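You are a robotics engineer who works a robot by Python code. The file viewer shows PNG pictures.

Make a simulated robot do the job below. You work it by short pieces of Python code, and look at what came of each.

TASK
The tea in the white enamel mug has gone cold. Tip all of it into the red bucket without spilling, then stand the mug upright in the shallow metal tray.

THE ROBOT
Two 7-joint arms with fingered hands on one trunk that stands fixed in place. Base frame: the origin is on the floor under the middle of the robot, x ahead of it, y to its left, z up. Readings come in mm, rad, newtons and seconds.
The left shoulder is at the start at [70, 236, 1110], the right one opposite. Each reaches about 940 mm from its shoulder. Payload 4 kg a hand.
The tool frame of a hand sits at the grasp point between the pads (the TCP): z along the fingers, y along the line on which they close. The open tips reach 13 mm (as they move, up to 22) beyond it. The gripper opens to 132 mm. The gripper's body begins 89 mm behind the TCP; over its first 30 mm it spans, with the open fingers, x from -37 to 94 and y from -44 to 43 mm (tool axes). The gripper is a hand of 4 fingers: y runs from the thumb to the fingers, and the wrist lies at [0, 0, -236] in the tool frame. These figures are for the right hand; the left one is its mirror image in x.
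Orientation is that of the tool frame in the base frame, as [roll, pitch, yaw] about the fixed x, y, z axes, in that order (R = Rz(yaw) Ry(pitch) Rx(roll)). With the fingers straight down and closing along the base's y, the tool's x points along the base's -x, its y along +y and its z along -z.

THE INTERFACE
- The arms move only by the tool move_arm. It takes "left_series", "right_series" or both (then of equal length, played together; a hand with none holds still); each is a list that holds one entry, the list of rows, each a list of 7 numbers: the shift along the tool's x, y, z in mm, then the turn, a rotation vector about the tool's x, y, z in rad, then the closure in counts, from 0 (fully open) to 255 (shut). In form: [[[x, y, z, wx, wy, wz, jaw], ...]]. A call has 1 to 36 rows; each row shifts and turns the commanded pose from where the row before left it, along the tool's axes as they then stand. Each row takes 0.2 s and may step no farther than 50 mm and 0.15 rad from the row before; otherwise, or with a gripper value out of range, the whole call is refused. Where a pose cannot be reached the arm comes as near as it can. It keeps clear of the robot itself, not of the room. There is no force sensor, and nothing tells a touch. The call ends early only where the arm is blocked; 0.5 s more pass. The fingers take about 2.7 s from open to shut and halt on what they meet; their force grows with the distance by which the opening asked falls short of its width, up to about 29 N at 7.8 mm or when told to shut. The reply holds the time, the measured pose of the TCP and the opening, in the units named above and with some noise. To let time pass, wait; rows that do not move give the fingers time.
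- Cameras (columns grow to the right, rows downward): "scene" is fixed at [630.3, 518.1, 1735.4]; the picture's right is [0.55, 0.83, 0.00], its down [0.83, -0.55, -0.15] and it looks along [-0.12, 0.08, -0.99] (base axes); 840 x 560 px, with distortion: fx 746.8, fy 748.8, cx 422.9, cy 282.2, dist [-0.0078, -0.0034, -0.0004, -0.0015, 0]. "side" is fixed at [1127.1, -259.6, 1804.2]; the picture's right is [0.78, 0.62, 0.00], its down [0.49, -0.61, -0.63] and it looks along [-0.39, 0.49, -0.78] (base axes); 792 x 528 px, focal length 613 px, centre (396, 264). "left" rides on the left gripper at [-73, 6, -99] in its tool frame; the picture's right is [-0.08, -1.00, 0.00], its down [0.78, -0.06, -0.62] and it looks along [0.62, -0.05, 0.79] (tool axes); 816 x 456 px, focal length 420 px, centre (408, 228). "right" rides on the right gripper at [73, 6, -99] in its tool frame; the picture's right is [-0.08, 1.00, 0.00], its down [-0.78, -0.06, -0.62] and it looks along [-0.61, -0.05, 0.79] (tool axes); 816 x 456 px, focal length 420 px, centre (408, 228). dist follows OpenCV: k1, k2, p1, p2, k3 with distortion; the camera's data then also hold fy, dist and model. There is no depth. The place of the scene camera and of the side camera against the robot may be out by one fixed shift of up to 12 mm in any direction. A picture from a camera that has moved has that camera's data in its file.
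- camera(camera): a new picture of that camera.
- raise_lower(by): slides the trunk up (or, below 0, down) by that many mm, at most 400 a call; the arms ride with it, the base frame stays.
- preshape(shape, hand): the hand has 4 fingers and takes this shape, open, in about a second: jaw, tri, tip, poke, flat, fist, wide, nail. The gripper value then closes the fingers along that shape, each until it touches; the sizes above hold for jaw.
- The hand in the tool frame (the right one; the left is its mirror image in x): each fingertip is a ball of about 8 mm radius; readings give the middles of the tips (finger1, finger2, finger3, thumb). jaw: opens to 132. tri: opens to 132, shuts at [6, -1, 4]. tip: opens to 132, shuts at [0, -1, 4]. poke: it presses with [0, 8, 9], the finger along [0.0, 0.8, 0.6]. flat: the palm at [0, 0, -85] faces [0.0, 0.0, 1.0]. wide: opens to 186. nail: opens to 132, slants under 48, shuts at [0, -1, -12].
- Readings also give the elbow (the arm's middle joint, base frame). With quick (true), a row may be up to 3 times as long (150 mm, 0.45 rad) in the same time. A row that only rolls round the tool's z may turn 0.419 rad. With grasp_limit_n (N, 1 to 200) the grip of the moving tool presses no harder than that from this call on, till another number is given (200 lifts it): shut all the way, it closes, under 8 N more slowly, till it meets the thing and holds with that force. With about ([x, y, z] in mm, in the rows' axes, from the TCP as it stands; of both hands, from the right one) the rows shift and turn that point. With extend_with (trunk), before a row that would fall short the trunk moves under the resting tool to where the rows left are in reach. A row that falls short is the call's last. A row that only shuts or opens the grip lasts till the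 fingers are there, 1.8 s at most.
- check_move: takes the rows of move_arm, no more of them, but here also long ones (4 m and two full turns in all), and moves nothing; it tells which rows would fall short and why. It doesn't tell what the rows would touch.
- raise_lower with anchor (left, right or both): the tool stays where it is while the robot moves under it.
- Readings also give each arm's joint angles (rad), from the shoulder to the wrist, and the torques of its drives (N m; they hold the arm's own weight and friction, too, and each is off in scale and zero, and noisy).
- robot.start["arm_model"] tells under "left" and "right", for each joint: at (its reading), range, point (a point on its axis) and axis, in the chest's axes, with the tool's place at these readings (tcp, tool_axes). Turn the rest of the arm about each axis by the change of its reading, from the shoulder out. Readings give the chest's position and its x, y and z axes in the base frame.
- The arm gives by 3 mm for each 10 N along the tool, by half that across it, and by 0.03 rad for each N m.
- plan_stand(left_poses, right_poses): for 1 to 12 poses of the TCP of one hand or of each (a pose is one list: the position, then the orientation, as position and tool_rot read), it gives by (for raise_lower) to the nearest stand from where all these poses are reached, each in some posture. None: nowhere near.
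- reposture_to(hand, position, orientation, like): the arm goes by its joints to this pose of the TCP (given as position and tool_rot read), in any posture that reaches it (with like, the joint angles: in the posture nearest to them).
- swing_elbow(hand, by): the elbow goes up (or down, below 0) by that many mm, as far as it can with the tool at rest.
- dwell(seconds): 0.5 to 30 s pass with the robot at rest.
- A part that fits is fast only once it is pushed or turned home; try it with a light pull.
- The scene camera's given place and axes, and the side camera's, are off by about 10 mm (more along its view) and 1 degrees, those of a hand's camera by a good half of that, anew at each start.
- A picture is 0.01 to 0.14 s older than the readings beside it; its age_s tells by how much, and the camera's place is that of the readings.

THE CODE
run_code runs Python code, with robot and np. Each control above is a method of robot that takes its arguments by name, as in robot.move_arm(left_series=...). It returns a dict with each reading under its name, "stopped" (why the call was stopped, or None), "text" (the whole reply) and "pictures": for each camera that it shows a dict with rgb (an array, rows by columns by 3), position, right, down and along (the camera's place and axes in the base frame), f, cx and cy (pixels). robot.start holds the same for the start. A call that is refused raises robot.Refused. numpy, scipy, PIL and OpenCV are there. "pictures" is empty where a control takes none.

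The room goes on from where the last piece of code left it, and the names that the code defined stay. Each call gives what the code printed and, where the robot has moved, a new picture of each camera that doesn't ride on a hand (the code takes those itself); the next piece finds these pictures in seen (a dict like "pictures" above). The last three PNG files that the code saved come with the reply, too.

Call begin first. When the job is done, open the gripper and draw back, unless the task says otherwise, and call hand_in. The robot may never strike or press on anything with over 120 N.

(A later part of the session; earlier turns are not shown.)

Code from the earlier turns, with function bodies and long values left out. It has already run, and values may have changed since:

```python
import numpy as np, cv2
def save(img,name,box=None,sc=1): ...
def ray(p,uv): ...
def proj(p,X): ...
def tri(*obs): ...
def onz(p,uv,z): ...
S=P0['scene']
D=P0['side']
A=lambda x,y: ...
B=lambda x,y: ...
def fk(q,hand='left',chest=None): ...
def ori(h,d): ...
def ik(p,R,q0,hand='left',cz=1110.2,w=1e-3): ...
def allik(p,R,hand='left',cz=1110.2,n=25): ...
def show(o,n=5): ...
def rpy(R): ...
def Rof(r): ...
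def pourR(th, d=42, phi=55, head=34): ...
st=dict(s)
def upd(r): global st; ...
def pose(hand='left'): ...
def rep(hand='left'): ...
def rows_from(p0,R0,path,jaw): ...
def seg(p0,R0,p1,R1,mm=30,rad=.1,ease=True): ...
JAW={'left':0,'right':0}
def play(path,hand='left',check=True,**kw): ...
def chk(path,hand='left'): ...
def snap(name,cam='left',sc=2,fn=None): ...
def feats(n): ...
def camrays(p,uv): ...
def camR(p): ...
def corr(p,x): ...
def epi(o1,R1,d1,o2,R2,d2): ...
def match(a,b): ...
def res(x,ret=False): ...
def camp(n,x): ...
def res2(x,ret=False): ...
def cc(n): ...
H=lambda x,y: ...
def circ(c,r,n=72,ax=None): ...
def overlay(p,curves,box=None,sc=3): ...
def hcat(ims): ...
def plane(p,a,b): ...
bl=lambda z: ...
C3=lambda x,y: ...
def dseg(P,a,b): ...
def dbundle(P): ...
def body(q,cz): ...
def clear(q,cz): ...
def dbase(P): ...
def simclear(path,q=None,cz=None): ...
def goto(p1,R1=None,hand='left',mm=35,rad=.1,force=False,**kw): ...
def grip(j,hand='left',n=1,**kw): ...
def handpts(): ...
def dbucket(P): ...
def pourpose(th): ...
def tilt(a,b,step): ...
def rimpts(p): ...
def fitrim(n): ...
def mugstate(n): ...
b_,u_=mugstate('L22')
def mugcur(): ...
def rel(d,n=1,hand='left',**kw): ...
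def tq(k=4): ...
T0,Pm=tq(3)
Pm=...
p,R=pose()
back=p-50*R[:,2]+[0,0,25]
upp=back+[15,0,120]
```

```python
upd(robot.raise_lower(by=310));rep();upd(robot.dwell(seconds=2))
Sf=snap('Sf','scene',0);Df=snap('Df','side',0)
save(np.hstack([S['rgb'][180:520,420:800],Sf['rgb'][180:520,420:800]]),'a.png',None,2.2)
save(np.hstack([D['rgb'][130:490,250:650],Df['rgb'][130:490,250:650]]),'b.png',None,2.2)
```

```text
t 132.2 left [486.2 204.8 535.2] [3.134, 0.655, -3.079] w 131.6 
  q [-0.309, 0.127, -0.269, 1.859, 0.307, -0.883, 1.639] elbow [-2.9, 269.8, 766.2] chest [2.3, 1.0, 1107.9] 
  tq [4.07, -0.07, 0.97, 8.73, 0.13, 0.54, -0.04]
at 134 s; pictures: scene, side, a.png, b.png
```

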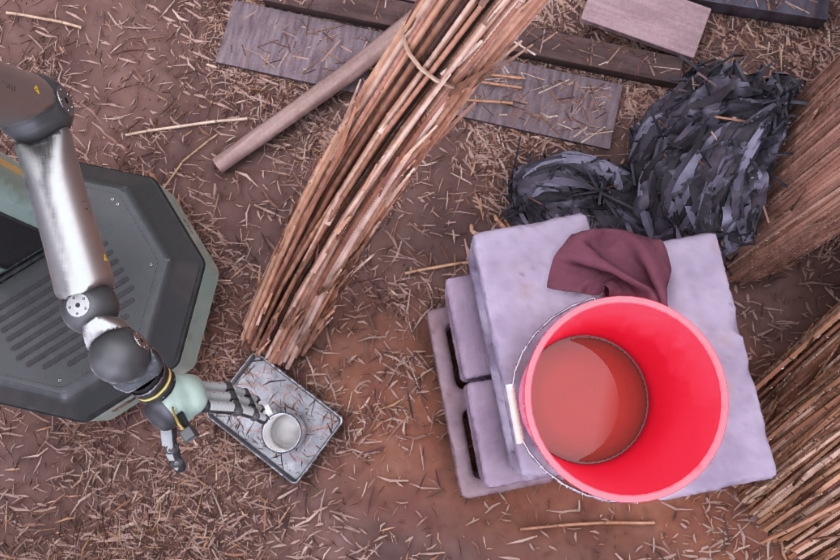

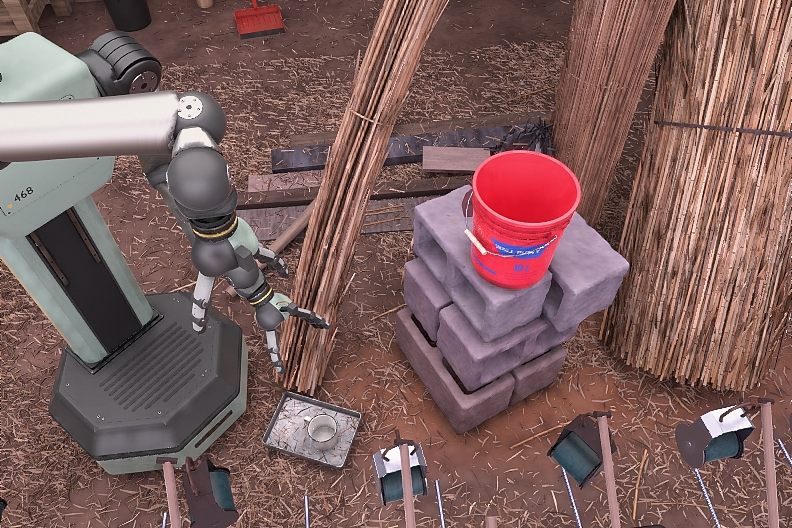

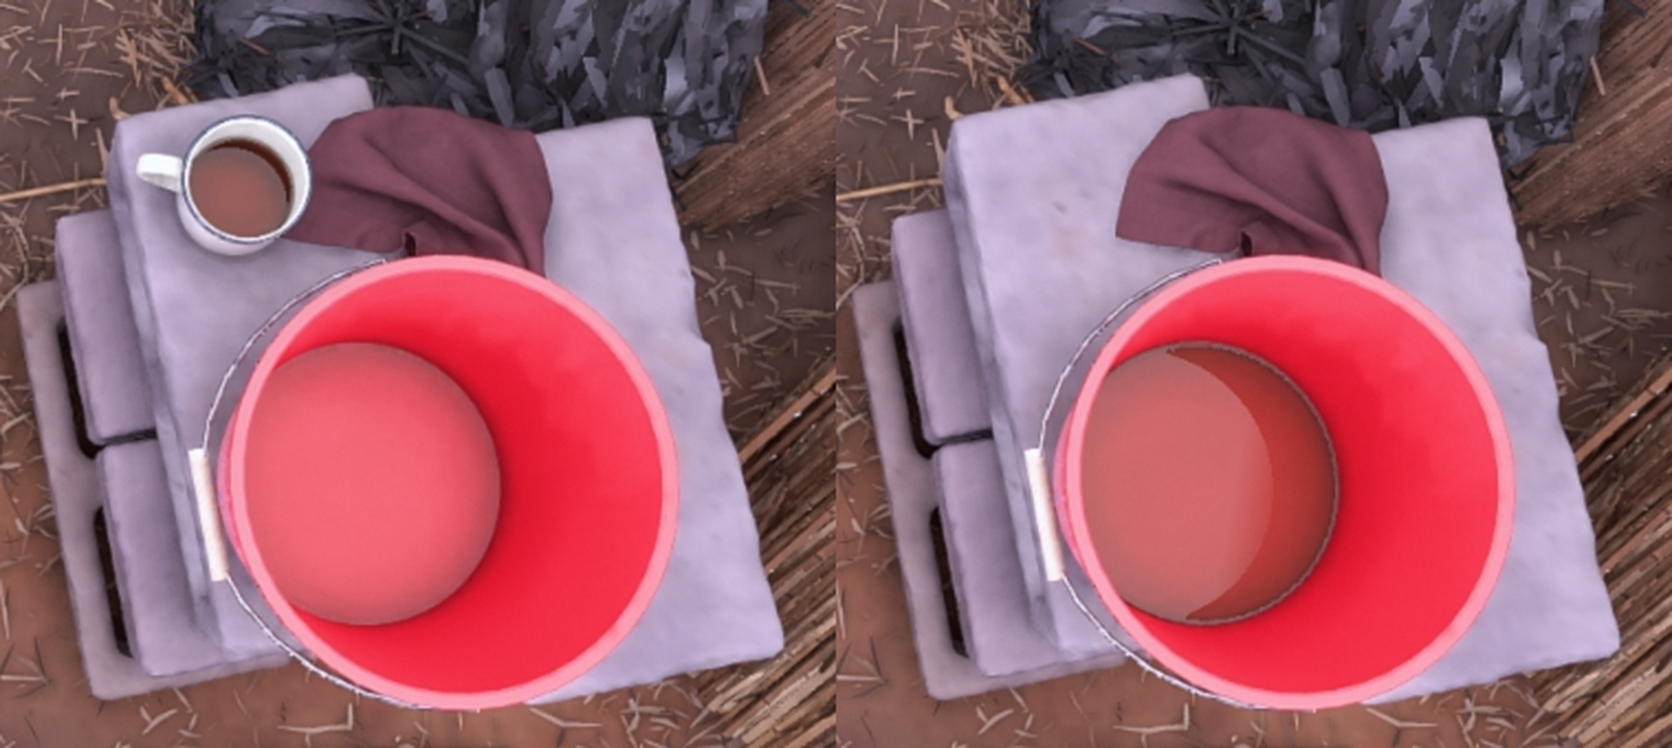

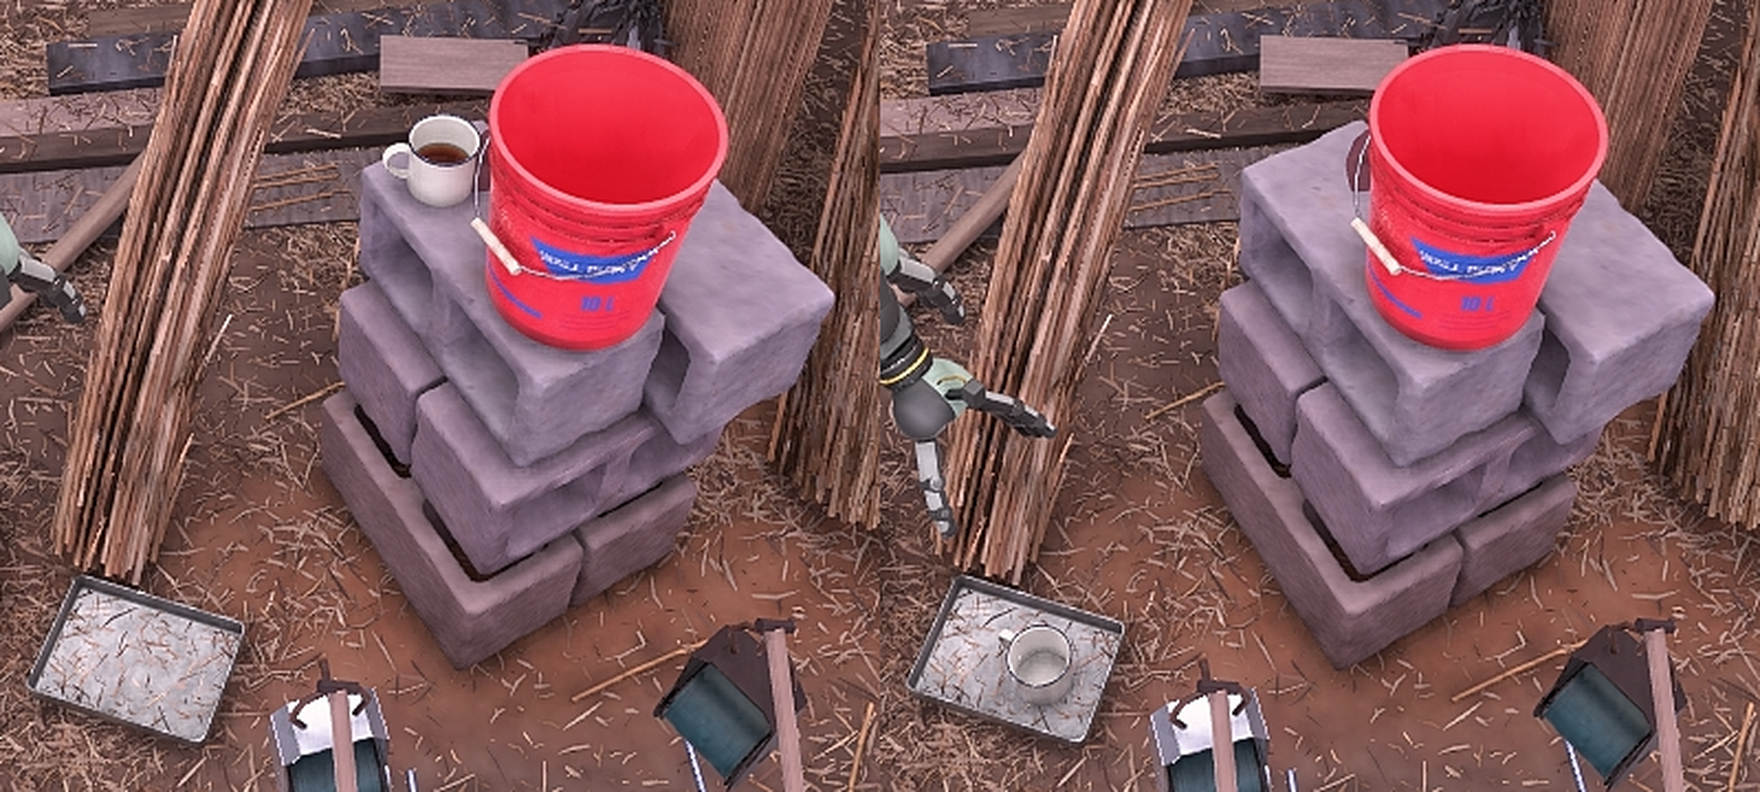

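Request:
hand_in()

```text
Handed in.
```

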